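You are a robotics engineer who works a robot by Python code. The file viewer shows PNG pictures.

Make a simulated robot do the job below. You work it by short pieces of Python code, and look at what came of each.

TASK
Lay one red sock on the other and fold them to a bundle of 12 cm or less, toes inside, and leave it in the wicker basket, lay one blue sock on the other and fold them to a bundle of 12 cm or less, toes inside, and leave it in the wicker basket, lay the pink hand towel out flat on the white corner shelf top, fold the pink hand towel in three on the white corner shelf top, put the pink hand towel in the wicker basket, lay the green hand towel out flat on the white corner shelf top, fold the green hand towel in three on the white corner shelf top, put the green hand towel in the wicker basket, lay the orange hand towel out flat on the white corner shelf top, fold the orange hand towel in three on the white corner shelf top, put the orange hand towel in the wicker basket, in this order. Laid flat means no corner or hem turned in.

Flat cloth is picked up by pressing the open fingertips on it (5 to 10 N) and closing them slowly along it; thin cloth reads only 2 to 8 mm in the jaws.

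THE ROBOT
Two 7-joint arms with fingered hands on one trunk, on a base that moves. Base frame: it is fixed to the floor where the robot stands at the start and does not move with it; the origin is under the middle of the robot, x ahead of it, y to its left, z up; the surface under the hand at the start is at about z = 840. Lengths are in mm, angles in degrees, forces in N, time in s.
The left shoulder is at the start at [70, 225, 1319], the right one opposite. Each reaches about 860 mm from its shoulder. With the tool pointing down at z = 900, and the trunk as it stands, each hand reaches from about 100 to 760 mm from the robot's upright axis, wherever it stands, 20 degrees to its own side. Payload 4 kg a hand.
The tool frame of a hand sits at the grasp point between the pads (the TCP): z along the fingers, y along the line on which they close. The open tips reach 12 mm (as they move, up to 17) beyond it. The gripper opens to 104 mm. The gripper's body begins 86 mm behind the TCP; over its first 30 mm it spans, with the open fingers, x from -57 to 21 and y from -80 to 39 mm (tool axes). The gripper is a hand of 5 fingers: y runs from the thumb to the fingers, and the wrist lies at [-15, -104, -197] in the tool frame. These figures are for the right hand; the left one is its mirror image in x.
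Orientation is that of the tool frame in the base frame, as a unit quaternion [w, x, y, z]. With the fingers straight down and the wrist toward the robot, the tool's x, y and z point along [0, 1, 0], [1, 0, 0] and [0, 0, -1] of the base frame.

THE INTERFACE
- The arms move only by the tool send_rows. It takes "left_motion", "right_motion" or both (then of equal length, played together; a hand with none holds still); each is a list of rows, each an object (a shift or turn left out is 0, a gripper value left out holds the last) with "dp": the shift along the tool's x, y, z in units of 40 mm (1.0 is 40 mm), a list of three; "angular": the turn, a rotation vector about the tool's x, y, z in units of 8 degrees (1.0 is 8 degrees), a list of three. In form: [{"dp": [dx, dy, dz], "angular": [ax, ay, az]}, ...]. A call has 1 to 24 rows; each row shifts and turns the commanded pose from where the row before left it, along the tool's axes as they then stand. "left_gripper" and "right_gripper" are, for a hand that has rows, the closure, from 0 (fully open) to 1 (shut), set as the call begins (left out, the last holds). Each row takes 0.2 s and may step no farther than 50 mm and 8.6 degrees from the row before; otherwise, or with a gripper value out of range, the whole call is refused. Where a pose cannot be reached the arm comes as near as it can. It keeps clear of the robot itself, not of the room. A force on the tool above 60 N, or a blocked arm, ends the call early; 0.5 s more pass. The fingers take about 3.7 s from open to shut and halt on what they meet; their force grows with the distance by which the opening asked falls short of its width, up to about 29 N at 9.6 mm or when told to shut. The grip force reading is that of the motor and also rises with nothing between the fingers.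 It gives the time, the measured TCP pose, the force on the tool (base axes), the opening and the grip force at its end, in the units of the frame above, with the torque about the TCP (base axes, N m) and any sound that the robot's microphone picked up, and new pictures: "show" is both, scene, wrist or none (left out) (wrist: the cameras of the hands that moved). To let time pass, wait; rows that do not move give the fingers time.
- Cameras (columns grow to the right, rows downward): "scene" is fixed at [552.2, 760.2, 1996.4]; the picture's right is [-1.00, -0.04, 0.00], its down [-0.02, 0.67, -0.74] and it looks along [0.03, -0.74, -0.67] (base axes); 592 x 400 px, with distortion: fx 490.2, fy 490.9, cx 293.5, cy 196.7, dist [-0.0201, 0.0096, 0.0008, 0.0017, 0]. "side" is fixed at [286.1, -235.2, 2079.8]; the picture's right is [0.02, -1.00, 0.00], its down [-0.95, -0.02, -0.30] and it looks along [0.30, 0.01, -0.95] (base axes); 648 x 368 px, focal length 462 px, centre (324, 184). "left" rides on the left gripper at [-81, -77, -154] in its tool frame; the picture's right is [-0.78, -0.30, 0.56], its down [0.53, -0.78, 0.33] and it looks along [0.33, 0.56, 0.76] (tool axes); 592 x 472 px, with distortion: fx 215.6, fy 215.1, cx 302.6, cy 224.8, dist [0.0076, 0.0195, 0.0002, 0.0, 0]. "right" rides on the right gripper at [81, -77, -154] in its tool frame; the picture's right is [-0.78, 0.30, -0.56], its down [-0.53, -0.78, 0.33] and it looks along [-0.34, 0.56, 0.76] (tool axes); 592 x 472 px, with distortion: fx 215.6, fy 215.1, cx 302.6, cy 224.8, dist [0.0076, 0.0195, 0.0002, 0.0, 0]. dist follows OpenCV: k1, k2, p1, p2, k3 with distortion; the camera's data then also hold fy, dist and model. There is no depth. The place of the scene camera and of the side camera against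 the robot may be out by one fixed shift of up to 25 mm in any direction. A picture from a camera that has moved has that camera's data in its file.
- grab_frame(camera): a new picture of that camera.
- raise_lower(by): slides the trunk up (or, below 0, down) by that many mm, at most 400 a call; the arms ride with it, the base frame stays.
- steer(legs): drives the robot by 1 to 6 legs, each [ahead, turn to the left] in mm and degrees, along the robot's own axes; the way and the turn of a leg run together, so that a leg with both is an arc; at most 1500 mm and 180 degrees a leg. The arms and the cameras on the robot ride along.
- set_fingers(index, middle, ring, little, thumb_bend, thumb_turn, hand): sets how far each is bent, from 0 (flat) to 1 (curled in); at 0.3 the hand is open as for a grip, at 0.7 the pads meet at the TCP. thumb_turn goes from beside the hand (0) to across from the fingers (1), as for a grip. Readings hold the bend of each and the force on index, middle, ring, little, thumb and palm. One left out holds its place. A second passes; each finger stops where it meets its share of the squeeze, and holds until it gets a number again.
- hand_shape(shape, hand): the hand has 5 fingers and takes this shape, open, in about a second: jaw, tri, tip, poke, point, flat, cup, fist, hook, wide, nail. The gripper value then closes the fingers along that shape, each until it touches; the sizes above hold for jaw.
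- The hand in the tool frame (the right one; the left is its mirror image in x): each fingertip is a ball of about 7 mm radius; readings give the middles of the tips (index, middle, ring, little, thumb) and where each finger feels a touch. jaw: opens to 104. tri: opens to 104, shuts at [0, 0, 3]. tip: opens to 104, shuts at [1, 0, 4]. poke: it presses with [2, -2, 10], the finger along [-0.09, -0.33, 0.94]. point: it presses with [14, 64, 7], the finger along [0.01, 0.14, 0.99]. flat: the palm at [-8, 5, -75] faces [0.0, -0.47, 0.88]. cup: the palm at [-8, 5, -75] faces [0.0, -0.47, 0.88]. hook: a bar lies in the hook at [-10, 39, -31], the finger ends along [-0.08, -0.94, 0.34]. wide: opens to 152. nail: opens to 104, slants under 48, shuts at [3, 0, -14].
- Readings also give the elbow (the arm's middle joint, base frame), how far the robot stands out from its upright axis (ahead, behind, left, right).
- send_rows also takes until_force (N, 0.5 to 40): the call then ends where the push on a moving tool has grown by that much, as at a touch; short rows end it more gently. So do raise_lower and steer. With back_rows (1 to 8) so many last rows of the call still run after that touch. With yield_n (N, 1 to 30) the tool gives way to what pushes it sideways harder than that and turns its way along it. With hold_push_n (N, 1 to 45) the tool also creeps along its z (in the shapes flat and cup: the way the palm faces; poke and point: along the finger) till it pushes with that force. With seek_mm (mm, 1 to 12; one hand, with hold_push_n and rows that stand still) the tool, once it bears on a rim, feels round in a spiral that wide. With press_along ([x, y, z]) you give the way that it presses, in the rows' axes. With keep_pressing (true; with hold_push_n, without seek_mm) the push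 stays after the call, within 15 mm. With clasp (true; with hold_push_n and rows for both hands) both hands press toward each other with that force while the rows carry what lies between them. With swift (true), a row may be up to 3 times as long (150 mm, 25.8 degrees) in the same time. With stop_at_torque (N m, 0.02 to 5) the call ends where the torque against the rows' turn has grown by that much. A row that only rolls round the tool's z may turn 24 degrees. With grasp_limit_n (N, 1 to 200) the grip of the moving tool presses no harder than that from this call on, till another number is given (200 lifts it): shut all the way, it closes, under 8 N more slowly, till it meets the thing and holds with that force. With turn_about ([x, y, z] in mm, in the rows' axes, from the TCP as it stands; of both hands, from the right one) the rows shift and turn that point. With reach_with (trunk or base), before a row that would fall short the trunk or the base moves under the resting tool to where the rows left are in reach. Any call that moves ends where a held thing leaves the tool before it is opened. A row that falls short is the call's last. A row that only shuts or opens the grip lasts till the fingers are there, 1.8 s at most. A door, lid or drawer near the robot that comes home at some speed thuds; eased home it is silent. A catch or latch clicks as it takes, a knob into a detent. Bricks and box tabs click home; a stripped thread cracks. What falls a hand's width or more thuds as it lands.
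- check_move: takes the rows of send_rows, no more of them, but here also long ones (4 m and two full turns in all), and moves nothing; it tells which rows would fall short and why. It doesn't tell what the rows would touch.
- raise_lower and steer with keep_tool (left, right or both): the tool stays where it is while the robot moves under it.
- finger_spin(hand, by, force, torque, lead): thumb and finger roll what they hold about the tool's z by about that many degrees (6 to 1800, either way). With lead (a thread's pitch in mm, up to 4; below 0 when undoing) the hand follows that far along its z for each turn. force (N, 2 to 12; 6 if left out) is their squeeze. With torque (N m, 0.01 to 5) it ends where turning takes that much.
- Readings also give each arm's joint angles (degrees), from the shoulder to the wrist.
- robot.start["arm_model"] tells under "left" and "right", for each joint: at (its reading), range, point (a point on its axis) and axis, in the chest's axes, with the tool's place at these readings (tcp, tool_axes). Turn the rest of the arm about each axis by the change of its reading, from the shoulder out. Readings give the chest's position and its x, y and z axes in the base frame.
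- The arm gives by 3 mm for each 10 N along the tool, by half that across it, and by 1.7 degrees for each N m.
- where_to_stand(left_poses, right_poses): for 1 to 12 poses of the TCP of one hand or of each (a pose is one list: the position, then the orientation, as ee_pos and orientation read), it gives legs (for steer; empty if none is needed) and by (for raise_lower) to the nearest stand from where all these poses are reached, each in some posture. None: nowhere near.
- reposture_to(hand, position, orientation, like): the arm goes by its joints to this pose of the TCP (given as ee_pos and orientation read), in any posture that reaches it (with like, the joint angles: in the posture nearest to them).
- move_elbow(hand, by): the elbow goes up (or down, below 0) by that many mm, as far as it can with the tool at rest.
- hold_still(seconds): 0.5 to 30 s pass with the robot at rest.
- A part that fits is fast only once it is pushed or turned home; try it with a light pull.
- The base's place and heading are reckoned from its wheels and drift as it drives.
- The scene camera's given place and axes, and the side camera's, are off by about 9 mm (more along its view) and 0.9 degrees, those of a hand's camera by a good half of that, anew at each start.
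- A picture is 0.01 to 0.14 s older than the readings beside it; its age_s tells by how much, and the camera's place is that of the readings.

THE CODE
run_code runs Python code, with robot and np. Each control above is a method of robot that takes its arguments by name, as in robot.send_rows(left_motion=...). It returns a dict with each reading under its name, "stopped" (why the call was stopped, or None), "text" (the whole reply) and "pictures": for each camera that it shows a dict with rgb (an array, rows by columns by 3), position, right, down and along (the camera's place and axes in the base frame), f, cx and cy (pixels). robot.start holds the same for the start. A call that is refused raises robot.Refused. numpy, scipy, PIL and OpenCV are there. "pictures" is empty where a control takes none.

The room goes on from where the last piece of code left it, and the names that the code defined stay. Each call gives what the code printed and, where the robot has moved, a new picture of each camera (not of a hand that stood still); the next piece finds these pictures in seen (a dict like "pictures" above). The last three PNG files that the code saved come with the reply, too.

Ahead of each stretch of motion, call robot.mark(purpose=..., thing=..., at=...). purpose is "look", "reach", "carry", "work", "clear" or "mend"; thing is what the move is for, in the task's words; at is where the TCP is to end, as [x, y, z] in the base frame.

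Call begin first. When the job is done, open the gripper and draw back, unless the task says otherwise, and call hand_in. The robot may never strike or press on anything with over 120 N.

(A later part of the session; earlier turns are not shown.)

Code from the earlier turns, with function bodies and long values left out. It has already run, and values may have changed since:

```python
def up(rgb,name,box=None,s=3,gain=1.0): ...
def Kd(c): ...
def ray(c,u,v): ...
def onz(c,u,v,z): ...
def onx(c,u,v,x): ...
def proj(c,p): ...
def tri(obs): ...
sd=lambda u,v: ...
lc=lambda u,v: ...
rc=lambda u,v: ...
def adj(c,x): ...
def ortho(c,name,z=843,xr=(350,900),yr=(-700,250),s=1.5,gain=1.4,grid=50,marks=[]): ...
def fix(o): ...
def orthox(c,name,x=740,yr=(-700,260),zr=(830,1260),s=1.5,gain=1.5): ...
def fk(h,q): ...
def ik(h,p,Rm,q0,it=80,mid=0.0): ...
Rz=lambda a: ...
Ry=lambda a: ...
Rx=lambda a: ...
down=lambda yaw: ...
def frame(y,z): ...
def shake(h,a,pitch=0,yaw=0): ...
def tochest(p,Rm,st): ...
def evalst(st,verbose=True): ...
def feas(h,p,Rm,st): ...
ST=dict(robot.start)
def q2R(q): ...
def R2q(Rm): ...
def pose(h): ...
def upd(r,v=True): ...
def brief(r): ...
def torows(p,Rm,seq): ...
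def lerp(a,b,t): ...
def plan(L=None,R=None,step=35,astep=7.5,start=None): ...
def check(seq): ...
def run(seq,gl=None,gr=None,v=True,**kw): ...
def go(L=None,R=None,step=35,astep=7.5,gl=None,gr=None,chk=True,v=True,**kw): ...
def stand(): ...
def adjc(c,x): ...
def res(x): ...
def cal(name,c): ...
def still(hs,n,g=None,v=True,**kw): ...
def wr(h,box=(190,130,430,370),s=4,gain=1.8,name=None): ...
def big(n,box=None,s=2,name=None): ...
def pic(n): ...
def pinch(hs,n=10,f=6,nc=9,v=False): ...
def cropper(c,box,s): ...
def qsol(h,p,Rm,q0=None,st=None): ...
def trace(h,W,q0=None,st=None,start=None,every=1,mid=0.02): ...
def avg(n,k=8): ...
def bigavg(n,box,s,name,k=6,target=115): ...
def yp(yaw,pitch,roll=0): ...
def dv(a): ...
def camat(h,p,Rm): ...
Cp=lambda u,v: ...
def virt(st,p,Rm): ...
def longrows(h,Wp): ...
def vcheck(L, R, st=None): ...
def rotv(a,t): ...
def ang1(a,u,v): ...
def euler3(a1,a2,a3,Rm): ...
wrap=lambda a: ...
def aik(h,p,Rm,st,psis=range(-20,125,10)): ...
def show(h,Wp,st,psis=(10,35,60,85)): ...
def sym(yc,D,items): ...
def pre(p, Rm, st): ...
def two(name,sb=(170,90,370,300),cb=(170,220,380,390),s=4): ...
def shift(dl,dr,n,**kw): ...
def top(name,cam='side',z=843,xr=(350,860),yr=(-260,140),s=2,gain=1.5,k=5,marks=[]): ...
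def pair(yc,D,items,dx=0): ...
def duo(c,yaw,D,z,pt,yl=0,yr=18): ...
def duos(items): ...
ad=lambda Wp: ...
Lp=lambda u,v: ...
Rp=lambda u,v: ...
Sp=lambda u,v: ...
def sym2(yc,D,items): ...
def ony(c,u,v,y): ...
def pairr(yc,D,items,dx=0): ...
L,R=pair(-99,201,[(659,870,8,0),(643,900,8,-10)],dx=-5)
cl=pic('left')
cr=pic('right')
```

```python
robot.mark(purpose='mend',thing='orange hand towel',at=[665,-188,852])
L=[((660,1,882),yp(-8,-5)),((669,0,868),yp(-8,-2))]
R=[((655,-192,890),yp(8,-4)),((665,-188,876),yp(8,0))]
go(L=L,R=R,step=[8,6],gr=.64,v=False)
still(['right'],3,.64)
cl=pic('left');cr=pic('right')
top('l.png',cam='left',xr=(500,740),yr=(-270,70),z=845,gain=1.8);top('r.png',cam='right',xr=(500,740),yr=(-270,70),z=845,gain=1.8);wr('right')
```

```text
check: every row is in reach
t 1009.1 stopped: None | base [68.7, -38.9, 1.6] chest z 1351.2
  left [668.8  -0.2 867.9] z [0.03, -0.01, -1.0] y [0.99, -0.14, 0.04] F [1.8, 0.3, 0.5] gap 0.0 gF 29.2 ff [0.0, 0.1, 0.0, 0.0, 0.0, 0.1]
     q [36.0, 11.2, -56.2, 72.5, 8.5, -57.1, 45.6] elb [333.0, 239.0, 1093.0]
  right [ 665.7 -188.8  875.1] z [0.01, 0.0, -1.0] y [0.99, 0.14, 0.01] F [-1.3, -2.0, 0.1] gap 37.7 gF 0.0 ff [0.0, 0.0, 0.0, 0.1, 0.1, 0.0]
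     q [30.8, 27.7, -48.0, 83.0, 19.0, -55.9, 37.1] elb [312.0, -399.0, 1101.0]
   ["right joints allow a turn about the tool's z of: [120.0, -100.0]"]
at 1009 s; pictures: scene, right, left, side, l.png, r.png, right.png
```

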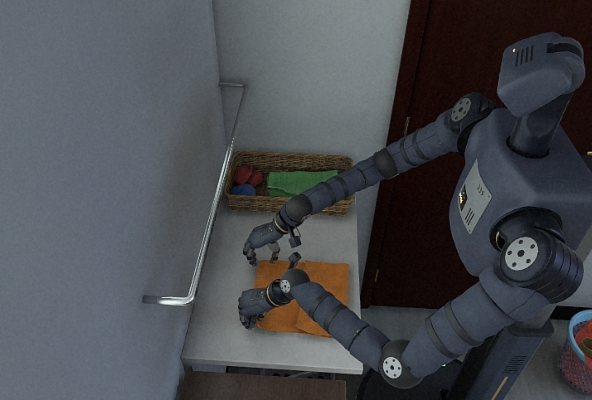

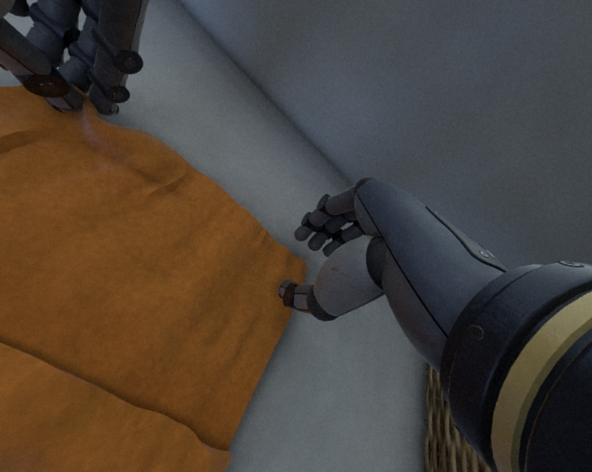

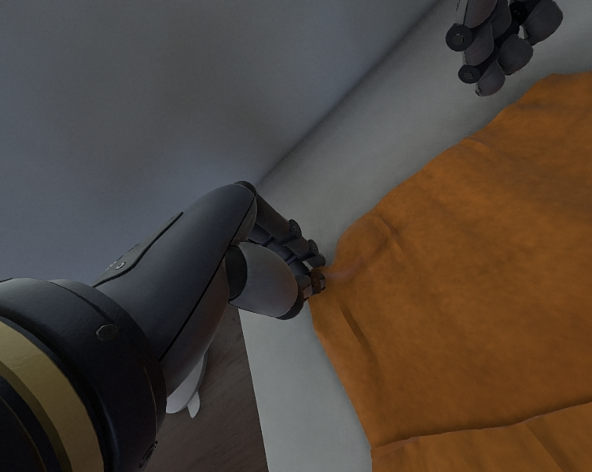

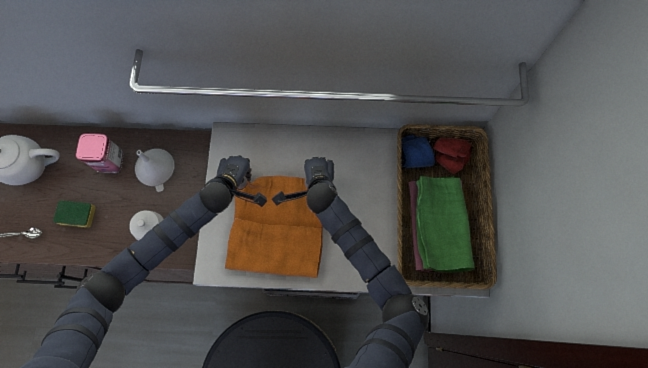

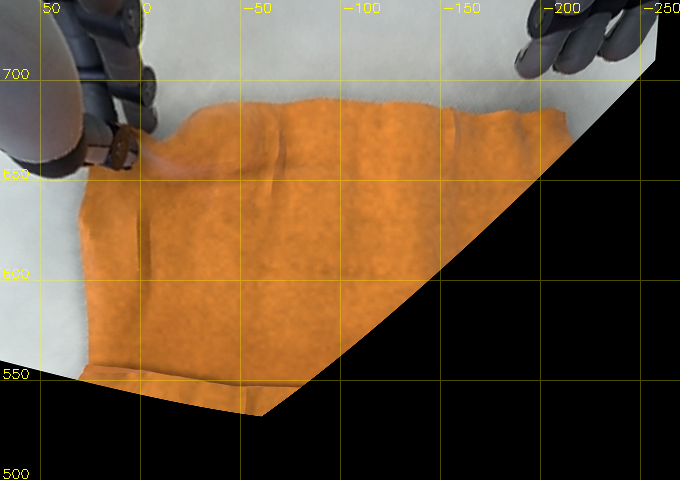

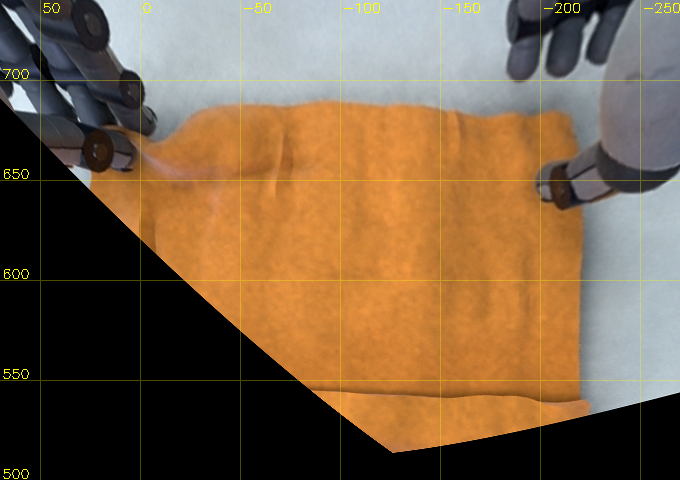

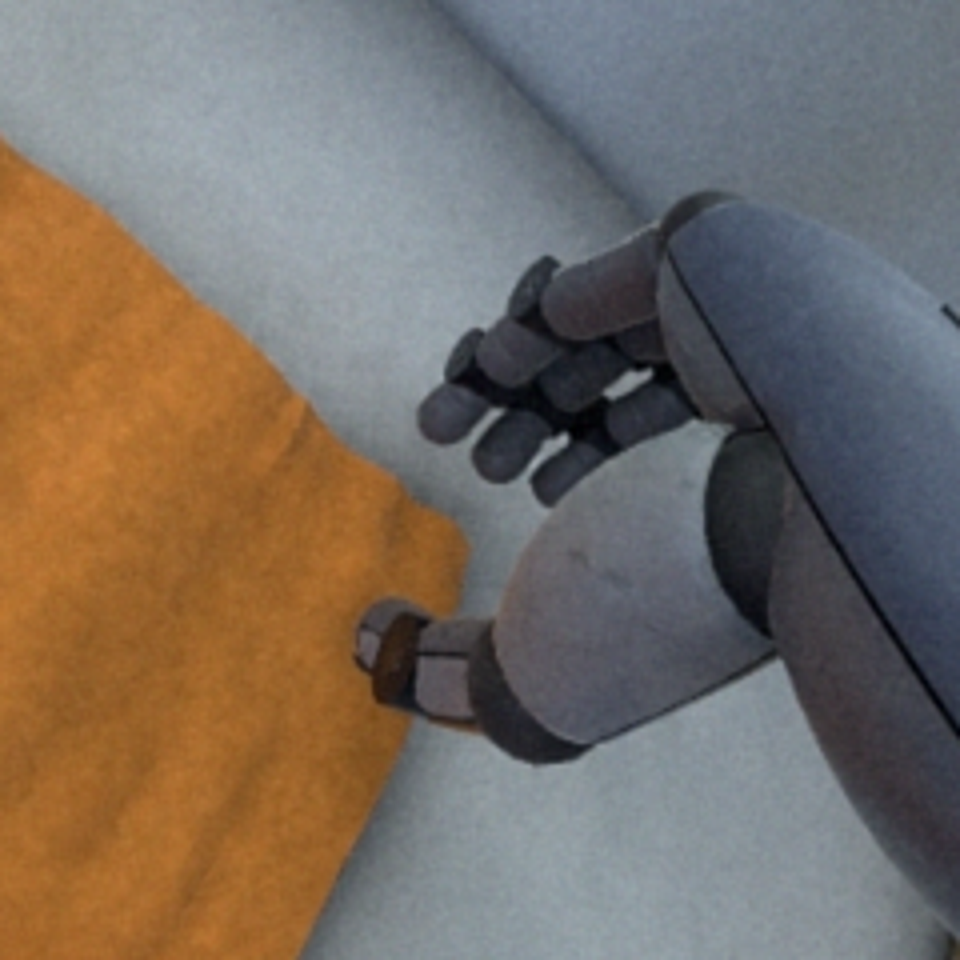

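```python
go(R=[((668,-193,859),yp(8,0))],step=9,v=False)
pinch(['right'],n=5,f=7,nc=10,v=True)
wr('right');wr('left',(380,0,592,200),4)
```

```text
check: every row is in reach
pressed [([667.5, -192.8, 852.8], [-2.0, -2.5, 5.8])]
t 1015.0 stopped: None | base [68.7, -38.9, 1.6] chest z 1351.3
  left [668.   -0.  868.5] z [0.03, -0.01, -1.0] y [0.99, -0.14, 0.04] F [1.9, 0.2, 0.8] gap 0.0 gF 28.9 ff [0.0, 0.0, 0.0, 0.0, 0.0, 0.1]
     q [36.0, 11.2, -56.2, 72.5, 8.5, -57.1, 45.6] elb [333.0, 239.0, 1093.0]
  right [ 667.2 -192.5  852.7] z [-0.0, -0.01, -1.0] y [0.99, 0.14, -0.0] F [-3.3, -2.5, 6.7] gap 0.0 gF 29.1 ff [0.1, 0.0, 0.0, 0.1, 0.1, 0.0]
     q [30.5, 26.3, -48.3, 78.4, 18.6, -52.7, 36.1] elb [312.0, -392.0, 1098.0]
   ["right joints allow a turn about the tool's z of: [110.0, -90.0]"]
shut [([6.2, -0.2, 3.9], [-10.6, 0.0, 2.5], [-0.6, -16.1, 3.6])]
at 1015 s; pictures: scene, right, side, right.png, left.png
```

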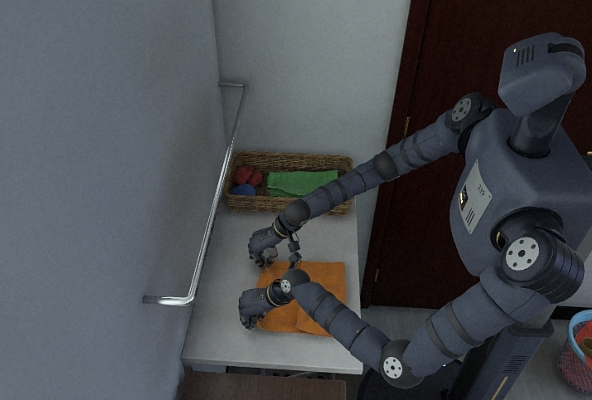

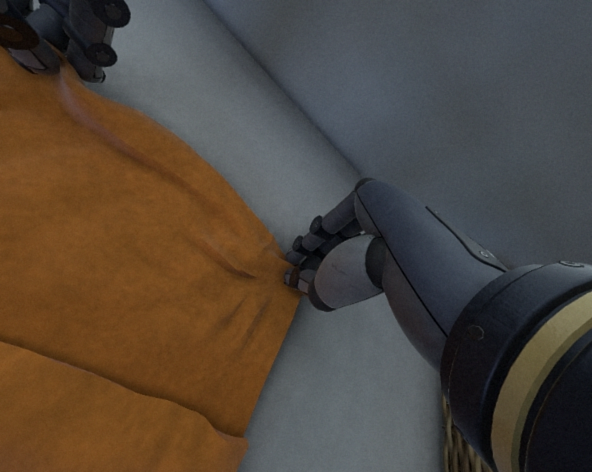

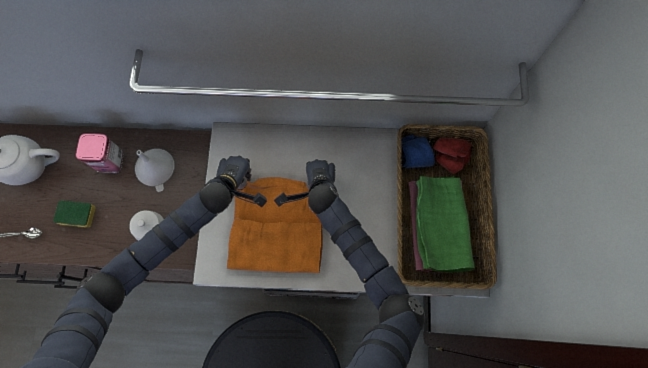

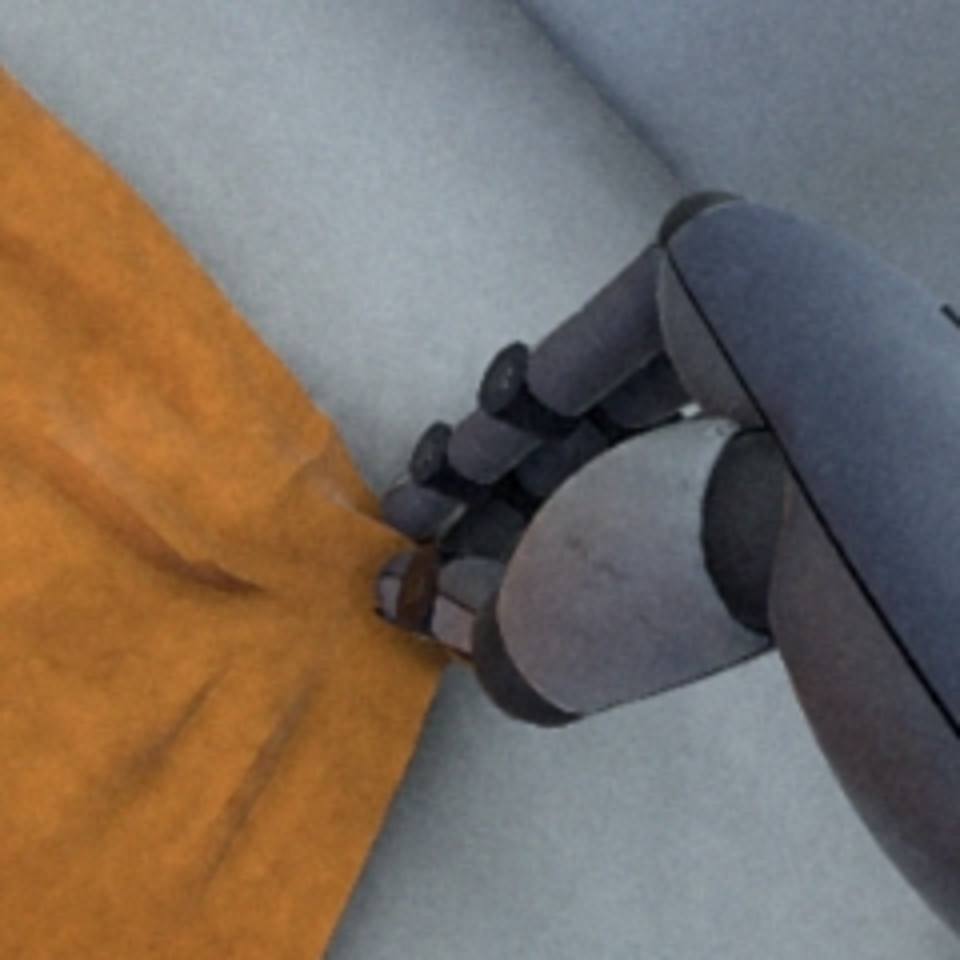

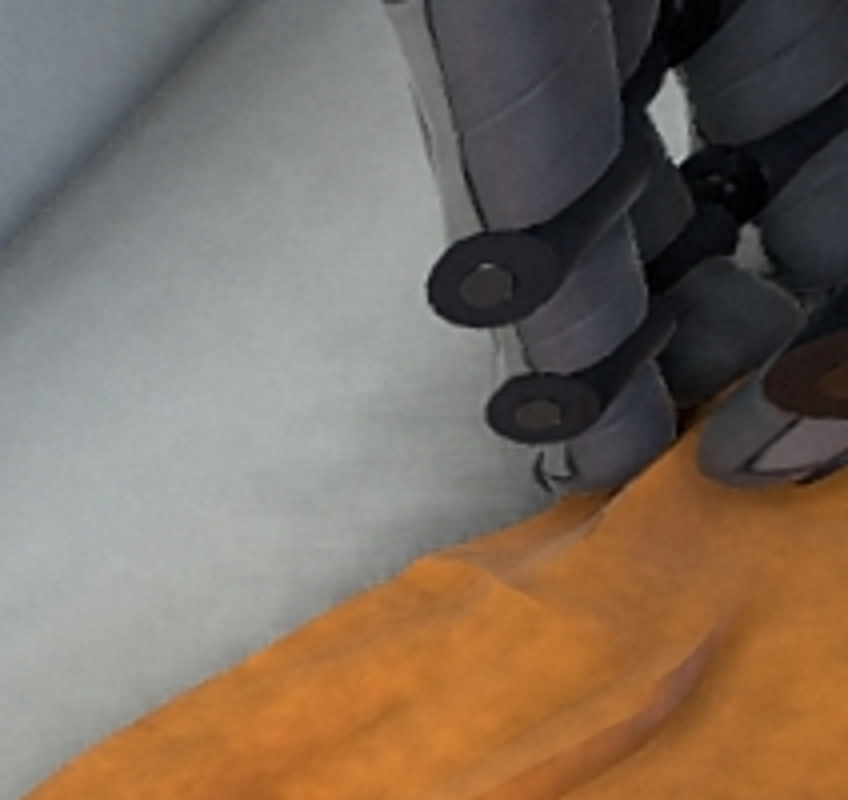

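```python
robot.mark(purpose='work',thing='orange hand towel',at=[645,-193,900])
L,R=pair(-97,193,[(662,872,8,-1),(645,900,8,-10)],dx=-1)
go(L=L,R=R,step=[10,18])
wr('left');wr('right');top('a.png',xr=(350,720),yr=(-280,120))
```

```text
check: every row is in reach
t 1016.9 stopped: None | base [68.7, -38.9, 1.6] chest z 1351.0
  left [646.1  -0.6 899.9] z [0.17, -0.02, -0.99] y [0.97, -0.14, 0.17] F [-1.5, 0.0, -0.1] gap 0.0 gF 29.0 ff [0.0, 0.1, 0.1, 0.0, 0.1, 0.1]
     q [31.5, 16.1, -57.2, 86.5, -0.6, -59.1, 52.0] elb [308.0, 266.0, 1082.0]
  right [ 643.7 -193.7  895.9] z [0.17, 0.03, -0.99] y [0.98, 0.14, 0.17] F [0.1, -3.2, 0.4] gap 0.0 gF 28.6 ff [0.0, 0.0, 0.0, 0.1, 0.1, 0.0]
     q [22.2, 32.1, -44.8, 95.0, 7.4, -51.7, 44.2] elb [269.0, -423.0, 1091.0]
   ["left joints allow a turn about the tool's z of: [140.0, -60.0]", "right joints allow a turn about the tool's z of: [180.0, -200.0]"]
at 1017 s; pictures: scene, right, left, side, left.png, right.png, a.png
```

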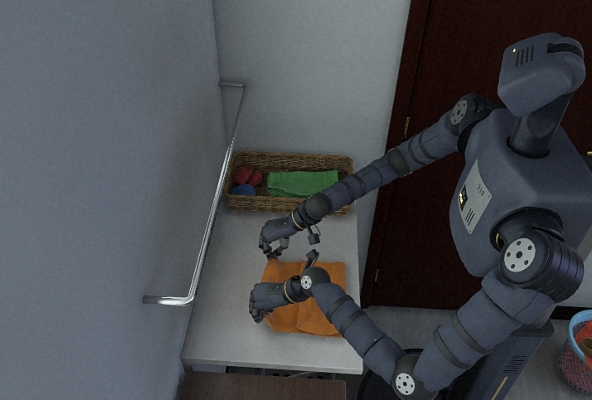

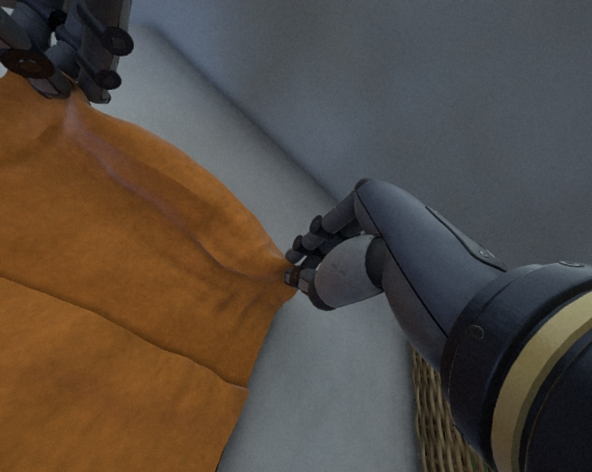

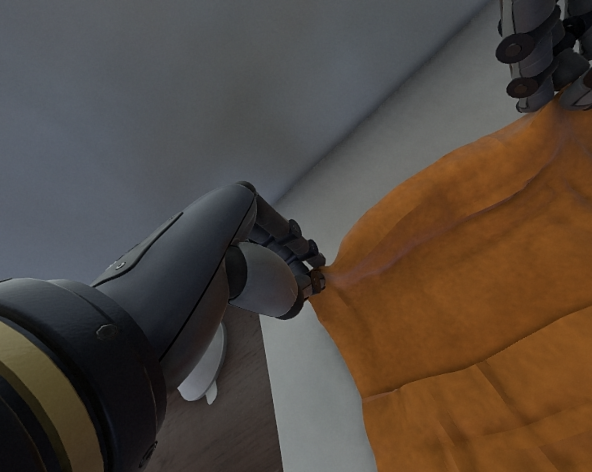

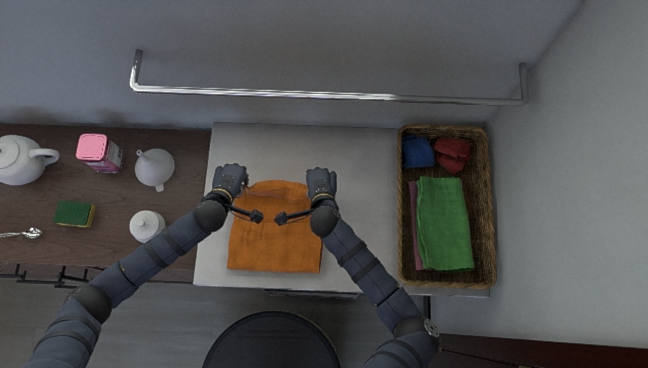

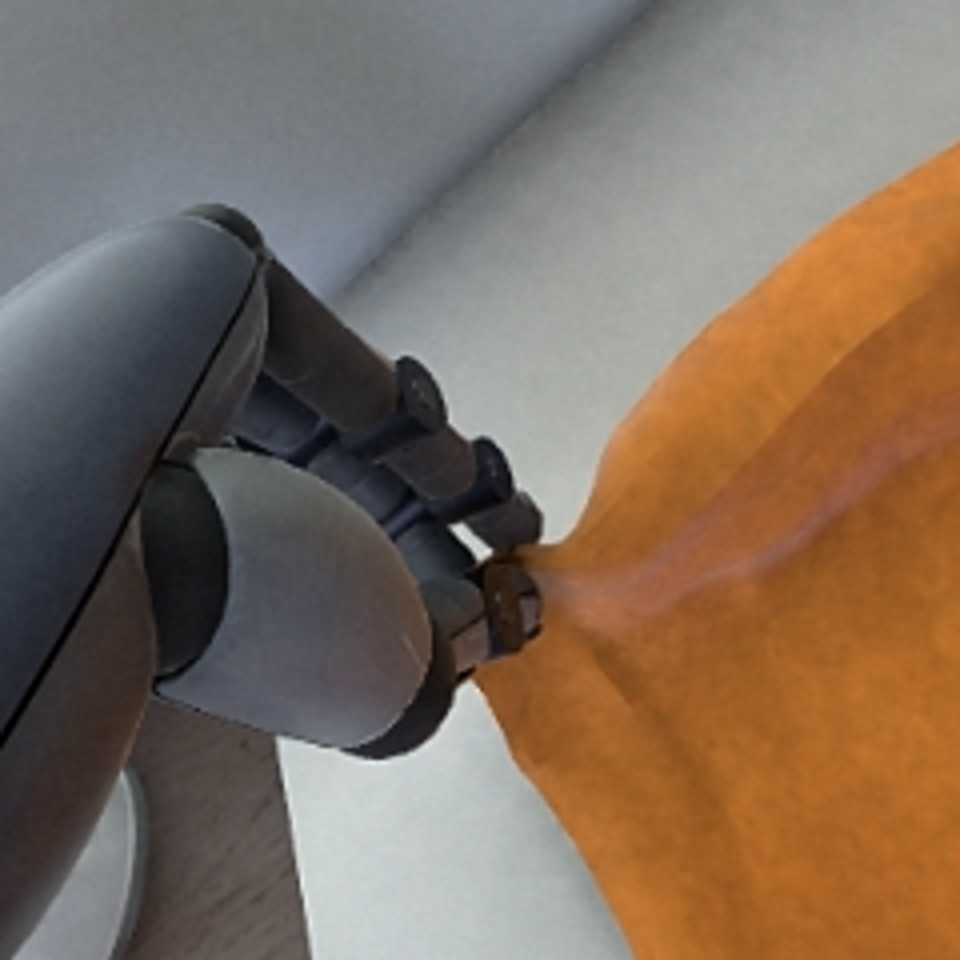

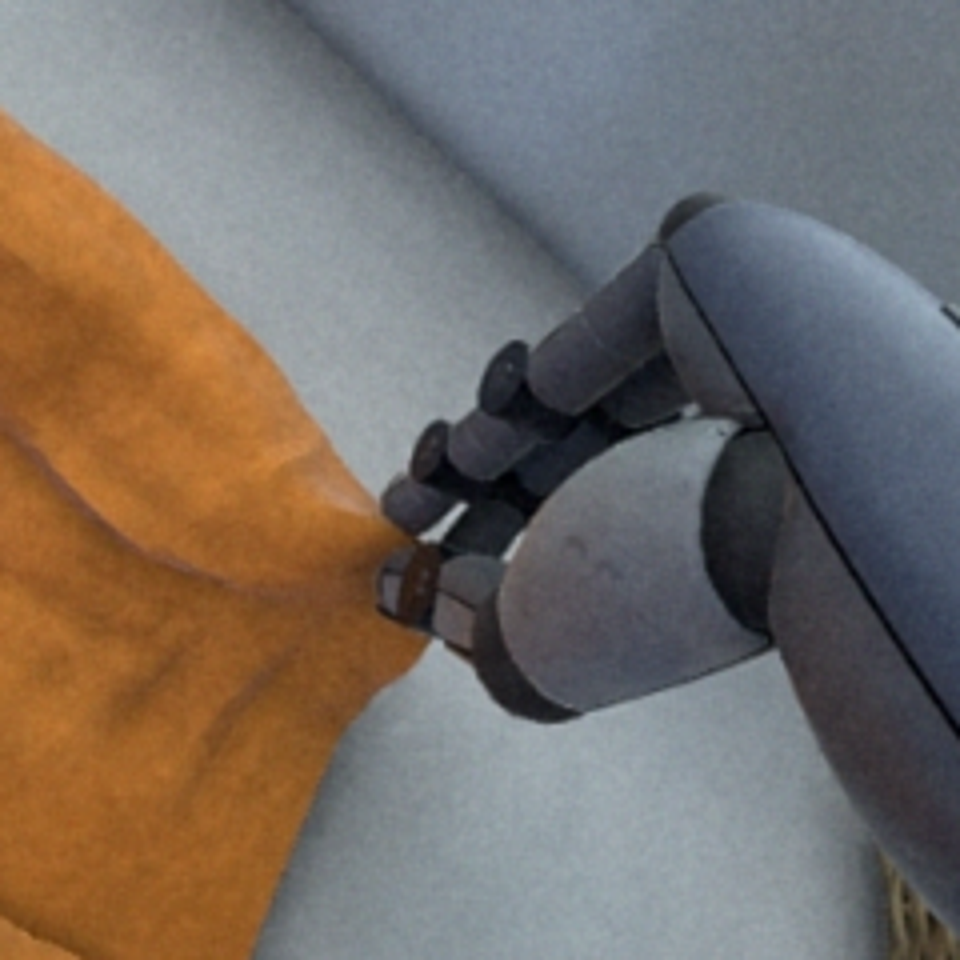

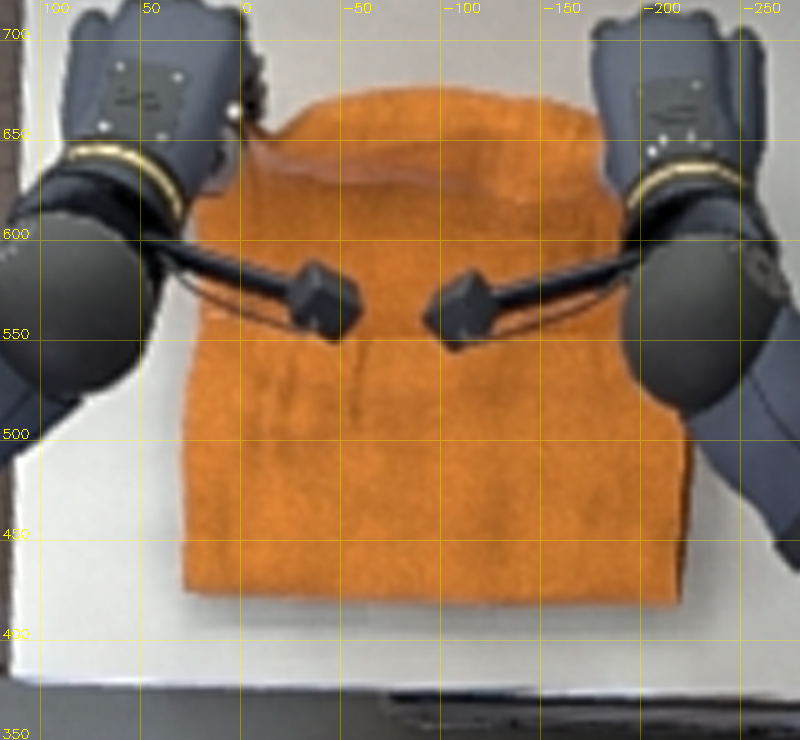

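```python
robot.mark(purpose='work',thing='orange hand towel',at=[470,-192,885])
L=[];R=[]
for yc,D,dx,it in [(-96,195,-1,(614,930,9,-20)),(-95,196,-2,(566,946,9,-29)),(-94,196,-2,(520,932,10,-36)),(-94,196,-2,(486,901,10,-41)),(-94,196,-2,(472,885,10,-42))]:
    l,r=pair(yc,D,[it],dx);L+=l;R+=r
print(vcheck(L,R))
go(L=L,R=R,step=[24,27,26,24,11])
top('a.png',xr=(350,720),yr=(-280,120),z=860);bigavg('scene',(255,230,375,345),7,'s.png');bigavg('left',(200,100,592,472),2,'l.png')
```

```text
every row is in reach
left fingertips at the last pose, as now bent (base frame): [[478.0, -3.0, 883.0], [479.0, 15.0, 882.0], [479.0, 31.0, 883.0], [475.0, 47.0, 895.0], [466.0, 6.0, 874.0]]
right fingertips at the last pose, as now bent (base frame): [[473.0, -185.0, 882.0], [475.0, -202.0, 882.0], [475.0, -218.0, 883.0], [471.0, -235.0, 894.0], [462.0, -193.0, 872.0]]
check: every row is in reach
t 1020.1 stopped: None | base [68.7, -38.9, 1.6] chest z 1350.2
  left [474.4   3.3 884.3] z [0.66, -0.12, -0.74] y [0.73, -0.12, 0.67] F [0.0, -0.5, -0.7] gap 0.0 gF 29.0 ff [0.1, 0.1, 0.0, 0.1, 0.0, 0.1]
     q [-2.3, 26.2, -62.7, 102.3, -75.5, -50.7, 96.9] elb [127.0, 316.0, 1046.0]
  right [ 471.1 -191.7  884.6] z [0.66, 0.12, -0.75] y [0.73, 0.13, 0.67] F [-1.1, -3.3, -0.1] gap 0.0 gF 29.2 ff [0.1, 0.0, 0.0, 0.0, 0.0, 0.1]
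     q [-28.8, 22.7, -22.8, 108.2, -96.6, -20.5, 109.2] elb [15.0, -386.0, 1072.0]
   ["left joints allow a turn about the tool's z of: [310.0, -80.0]", "right joints allow a turn about the tool's z of: [60.0, -290.0]"]
at 1020 s; pictures: scene, right, left, side, a.png, s.png, l.png
```

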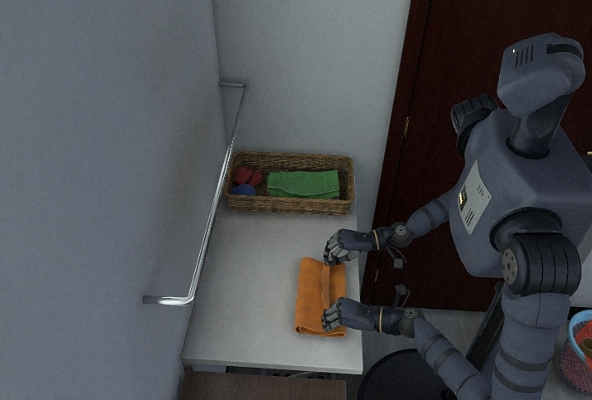

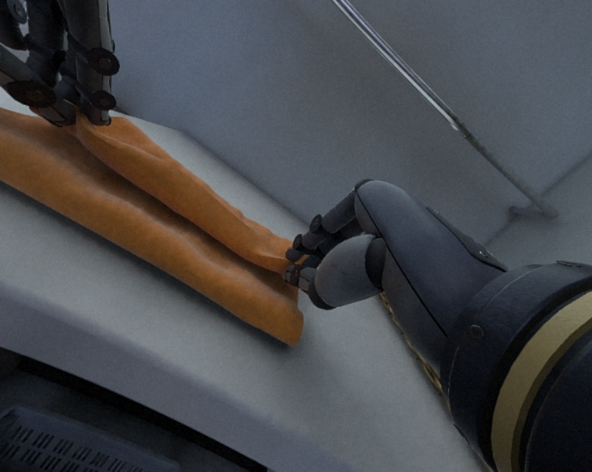

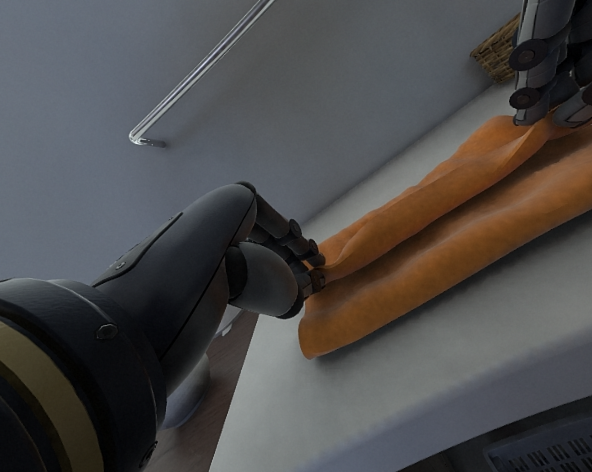

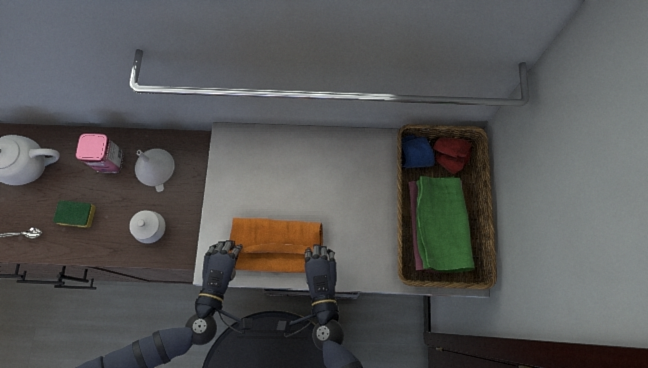

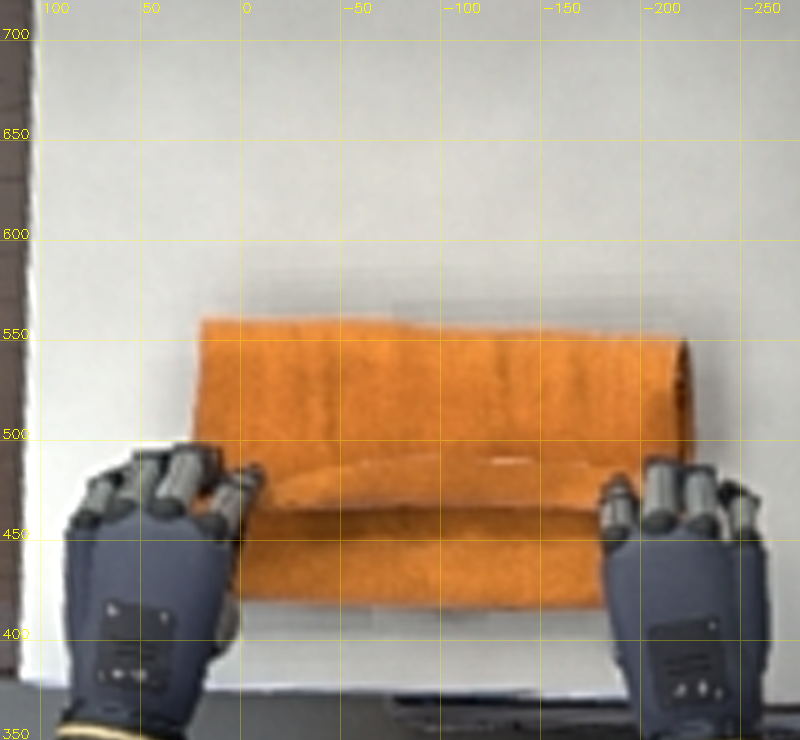

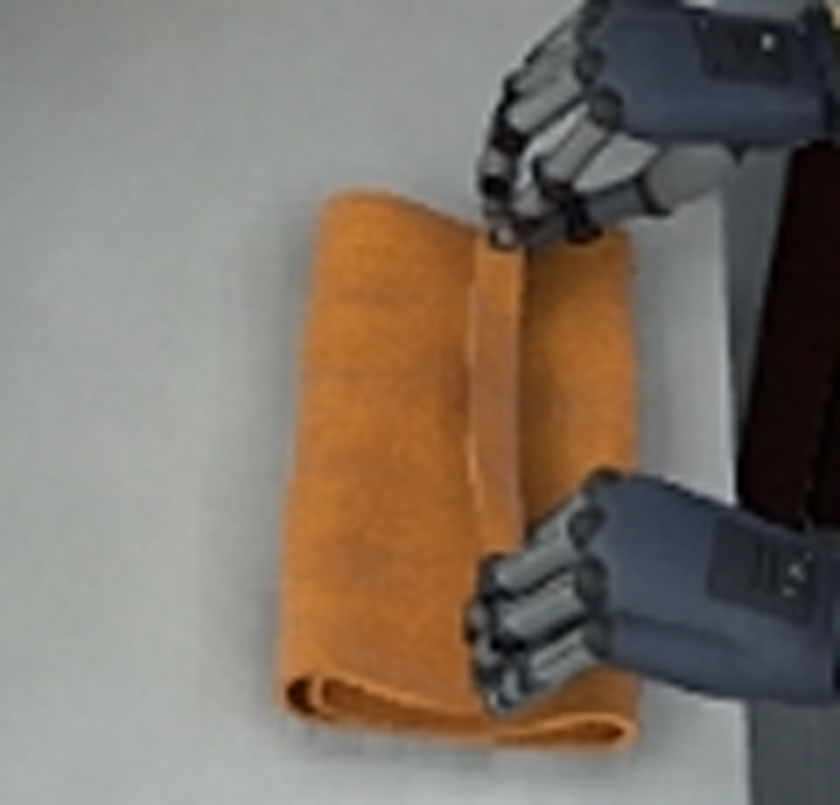

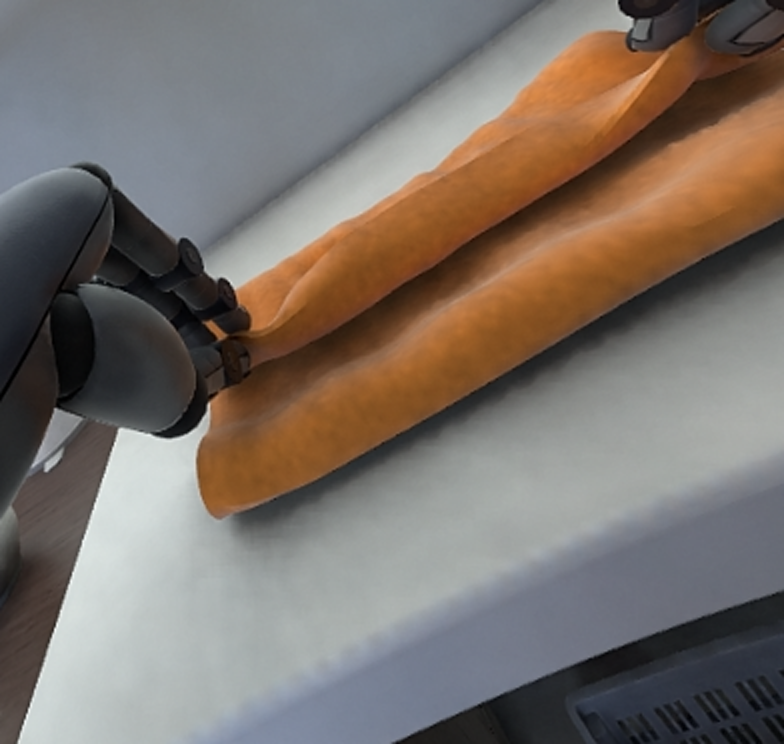

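```python
robot.mark(purpose='clear',thing='orange hand towel',at=[408,-192,915])
still(['left','right'],4,.78,v=False)
L,R=pair(-94,196,[(440,889,10,-38),(410,915,10,-28)],-2)
print(vcheck(L,R))
go(L=L,R=R,step=[12,17],gl=.55,gr=.55,v=False)
upd(robot.hold_still(seconds=0.8))
top('a.png',xr=(350,720),yr=(-280,120),z=860);bigavg('scene',(255,230,375,345),7,'s.png');bigavg('left',(200,100,592,472),2,'l.png')
```

```text
every row is in reach
left fingertips at the last pose, as now bent (base frame): [[428.0, -5.0, 920.0], [432.0, 12.0, 920.0], [433.0, 29.0, 924.0], [431.0, 44.0, 935.0], [397.0, 7.0, 903.0]]
right fingertips at the last pose, as now bent (base frame): [[424.0, -183.0, 920.0], [428.0, -199.0, 920.0], [429.0, -215.0, 923.0], [427.0, -232.0, 935.0], [391.0, -195.0, 903.0]]
check: every row is in reach
t 1024.2 stopped: None | base [68.7, -38.9, 1.6] chest z 1351.0
  left [411.7   4.2 914.4] z [0.47, -0.08, -0.88] y [0.87, -0.16, 0.47] F [1.0, 2.0, -1.7] gap 46.6 gF 0.0 ff [0.1, 0.1, 0.1, 0.0, 0.0, 0.1]
     q [-7.2, 29.2, -63.4, 120.0, -54.6, -59.5, 73.1] elb [101.0, 332.0, 1055.0]
  right [ 408.3 -191.7  914.8] z [0.47, 0.08, -0.88] y [0.87, 0.15, 0.48] F [-0.7, -3.2, -1.9] gap 45.6 gF 0.1 ff [0.0, 0.1, 0.1, 0.0, 0.0, 0.0]
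     q [-36.3, 30.6, -25.9, 126.5, -51.3, -32.0, 66.3] elb [-9.0, -427.0, 1108.0]
at 1024 s; pictures: scene, right, left, side, a.png, s.png, l.png
```

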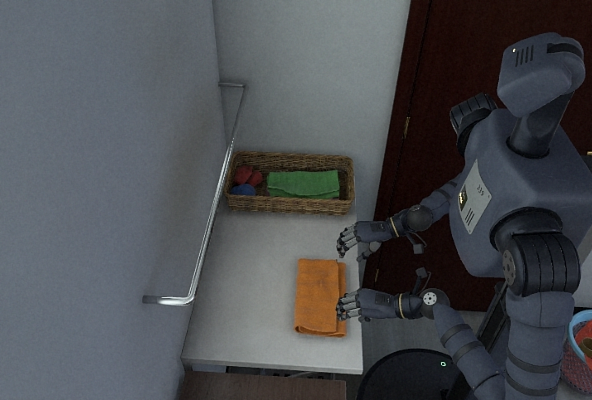

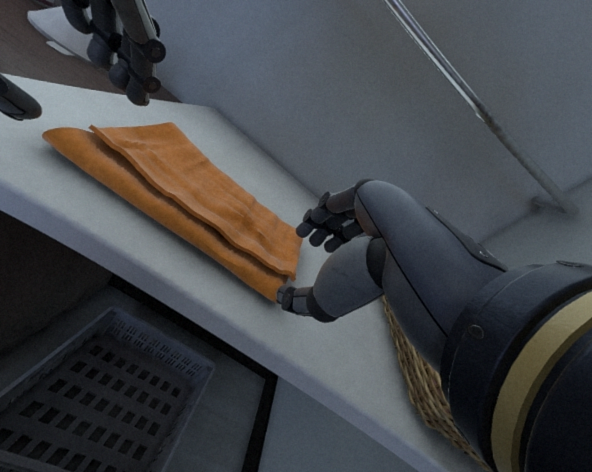

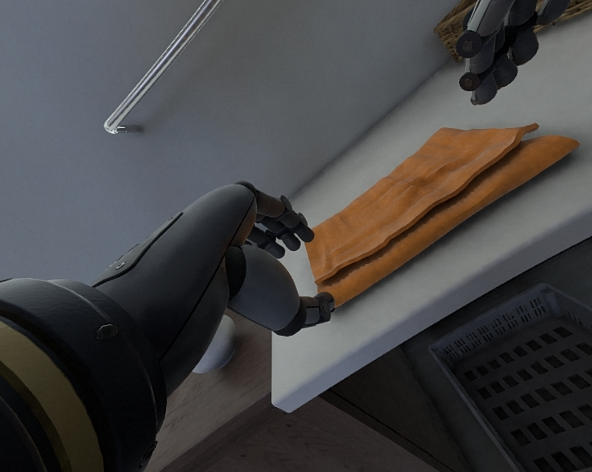

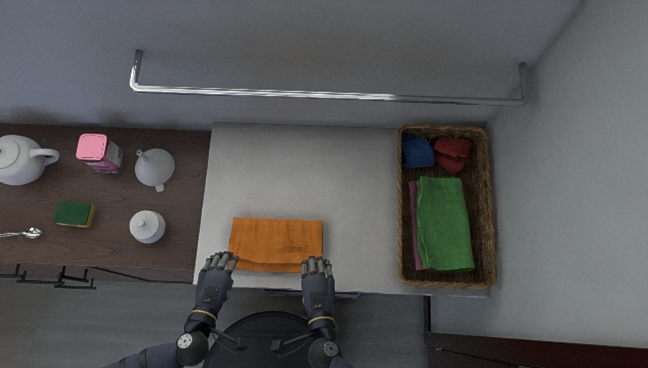

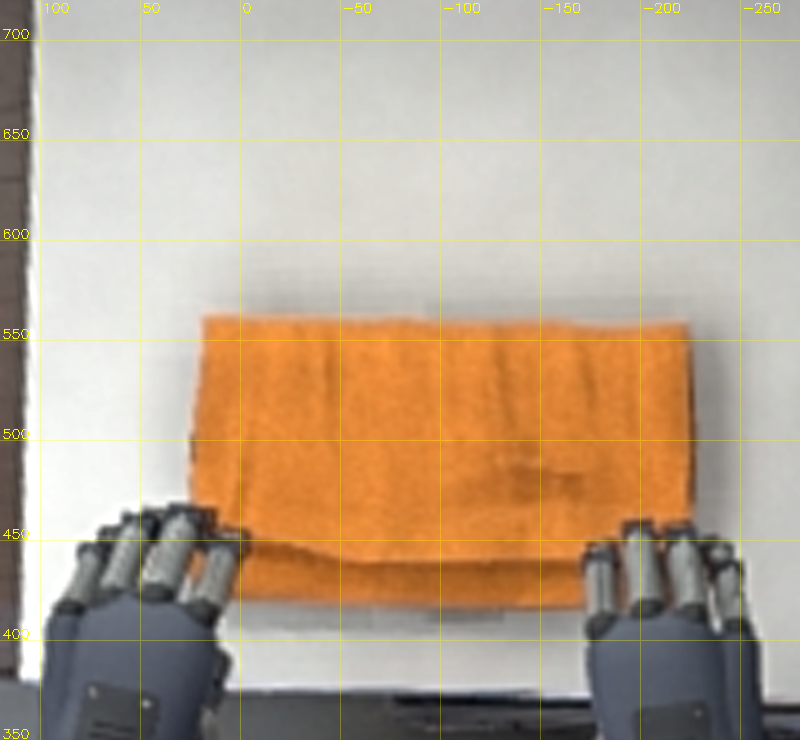

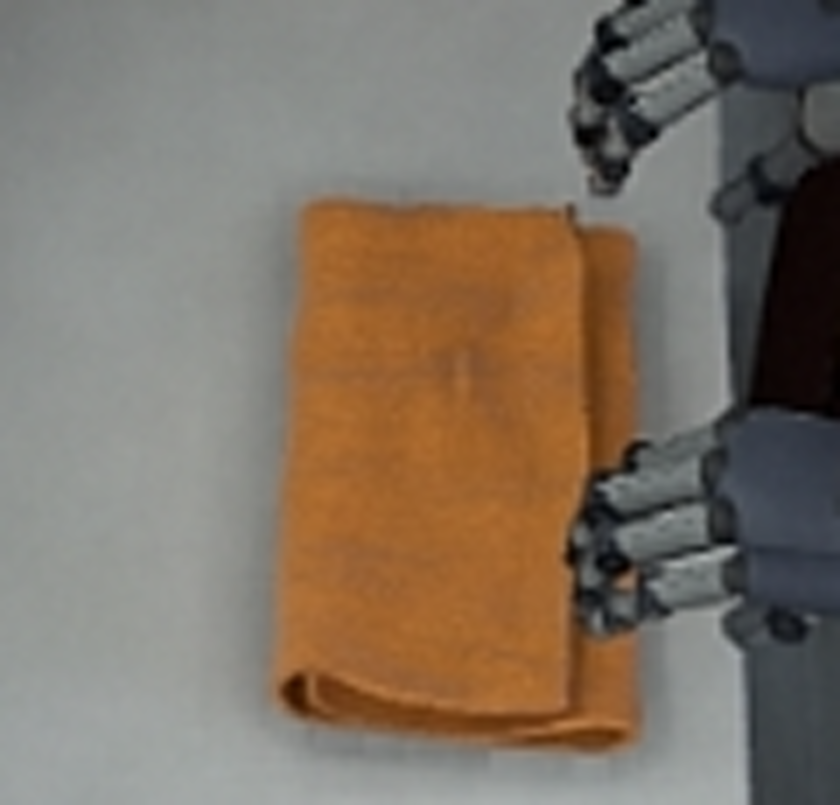

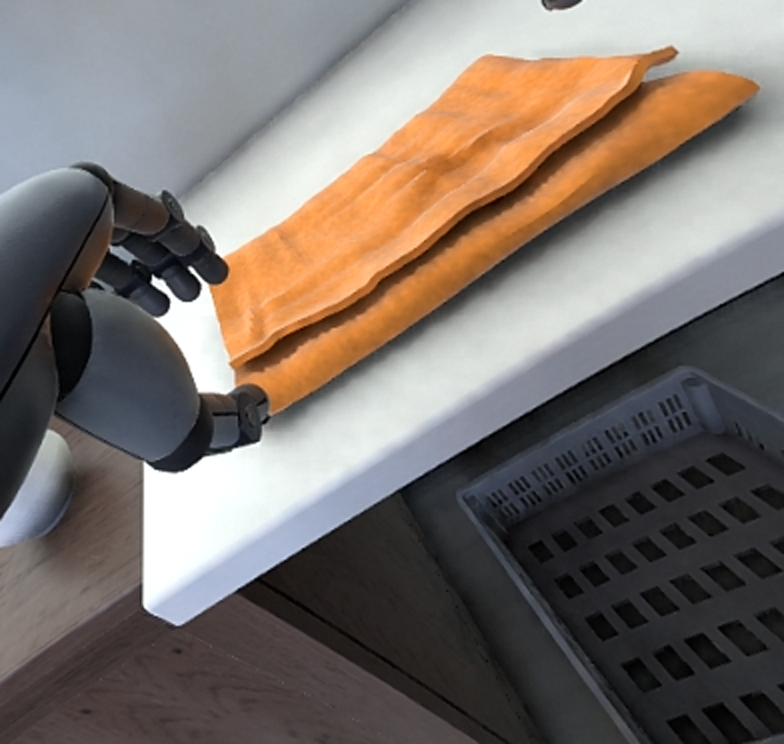

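```python
robot.mark(purpose='reach',thing='orange hand towel',at=[437,-193,858])
L=[((430,5,900),yp(-3,-18)),((442,5,880),yp(0,-12)),((442,5,868),yp(0,-12))]
R=[((426,-193,900),yp(14,-18)),((437,-193,880),yp(16,-12)),((437,-193,868),yp(16,-12))]
print(vcheck(L,R))
go(L=L,R=R,step=[20,14,12],gl=.42,gr=.42)
for h in ('left','right'):
    p,Rm=pose(h);print(h,[np.round(p+Rm@np.array(t)).tolist() for t in ST[h+'_fingertips']])
wr('left');wr('right');bigavg('scene',(275,220,395,345),7,'s.png')
```

```text
every row is in reach
left fingertips at the last pose, as now bent (base frame): [[472.0, -1.0, 871.0], [473.0, 16.0, 871.0], [471.0, 33.0, 875.0], [472.0, 47.0, 887.0], [412.0, 5.0, 859.0]]
right fingertips at the last pose, as now bent (base frame): [[463.0, -179.0, 870.0], [468.0, -195.0, 870.0], [473.0, -210.0, 873.0], [477.0, -226.0, 886.0], [407.0, -201.0, 859.0]]
check: every row is in reach
t 1025.6 stopped: None | base [68.7, -38.9, 1.6] chest z 1350.7
  left [441.9   5.  868.3] z [0.21, -0.01, -0.98] y [0.98, 0.0, 0.21] F [0.2, 1.7, 1.7] gap 59.2 gF 0.0 ff [0.0, 0.0, 0.0, 0.0, 0.0, 0.0]
     q [-1.4, 19.9, -57.2, 112.3, -33.5, -69.7, 64.6] elb [133.0, 283.0, 1034.0]
  right [ 435.8 -192.4  868. ] z [0.2, 0.06, -0.98] y [0.94, 0.27, 0.21] F [0.9, -3.5, 0.8] gap 58.7 gF 0.0 ff [0.1, 0.0, 0.1, 0.1, 0.0, 0.0]
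     q [-15.2, 41.1, -37.2, 121.0, -14.8, -44.0, 49.9] elb [97.0, -472.0, 1099.0]
   ["left joints allow a turn about the tool's z of: [310.0, -60.0]", "right joints allow a turn about the tool's z of: [80.0, -70.0]"]
left [[479.0, -1.0, 872.0], [479.0, 16.0, 872.0], [479.0, 33.0, 876.0], [477.0, 48.0, 888.0], [406.0, 5.0, 858.0]]
right [[470.0, -176.0, 872.0], [475.0, -193.0, 872.0], [478.0, -208.0, 875.0], [483.0, -224.0, 888.0], [401.0, -203.0, 858.0]]
at 1026 s; pictures: scene, right, left, side, left.png, right.png, s.png
```

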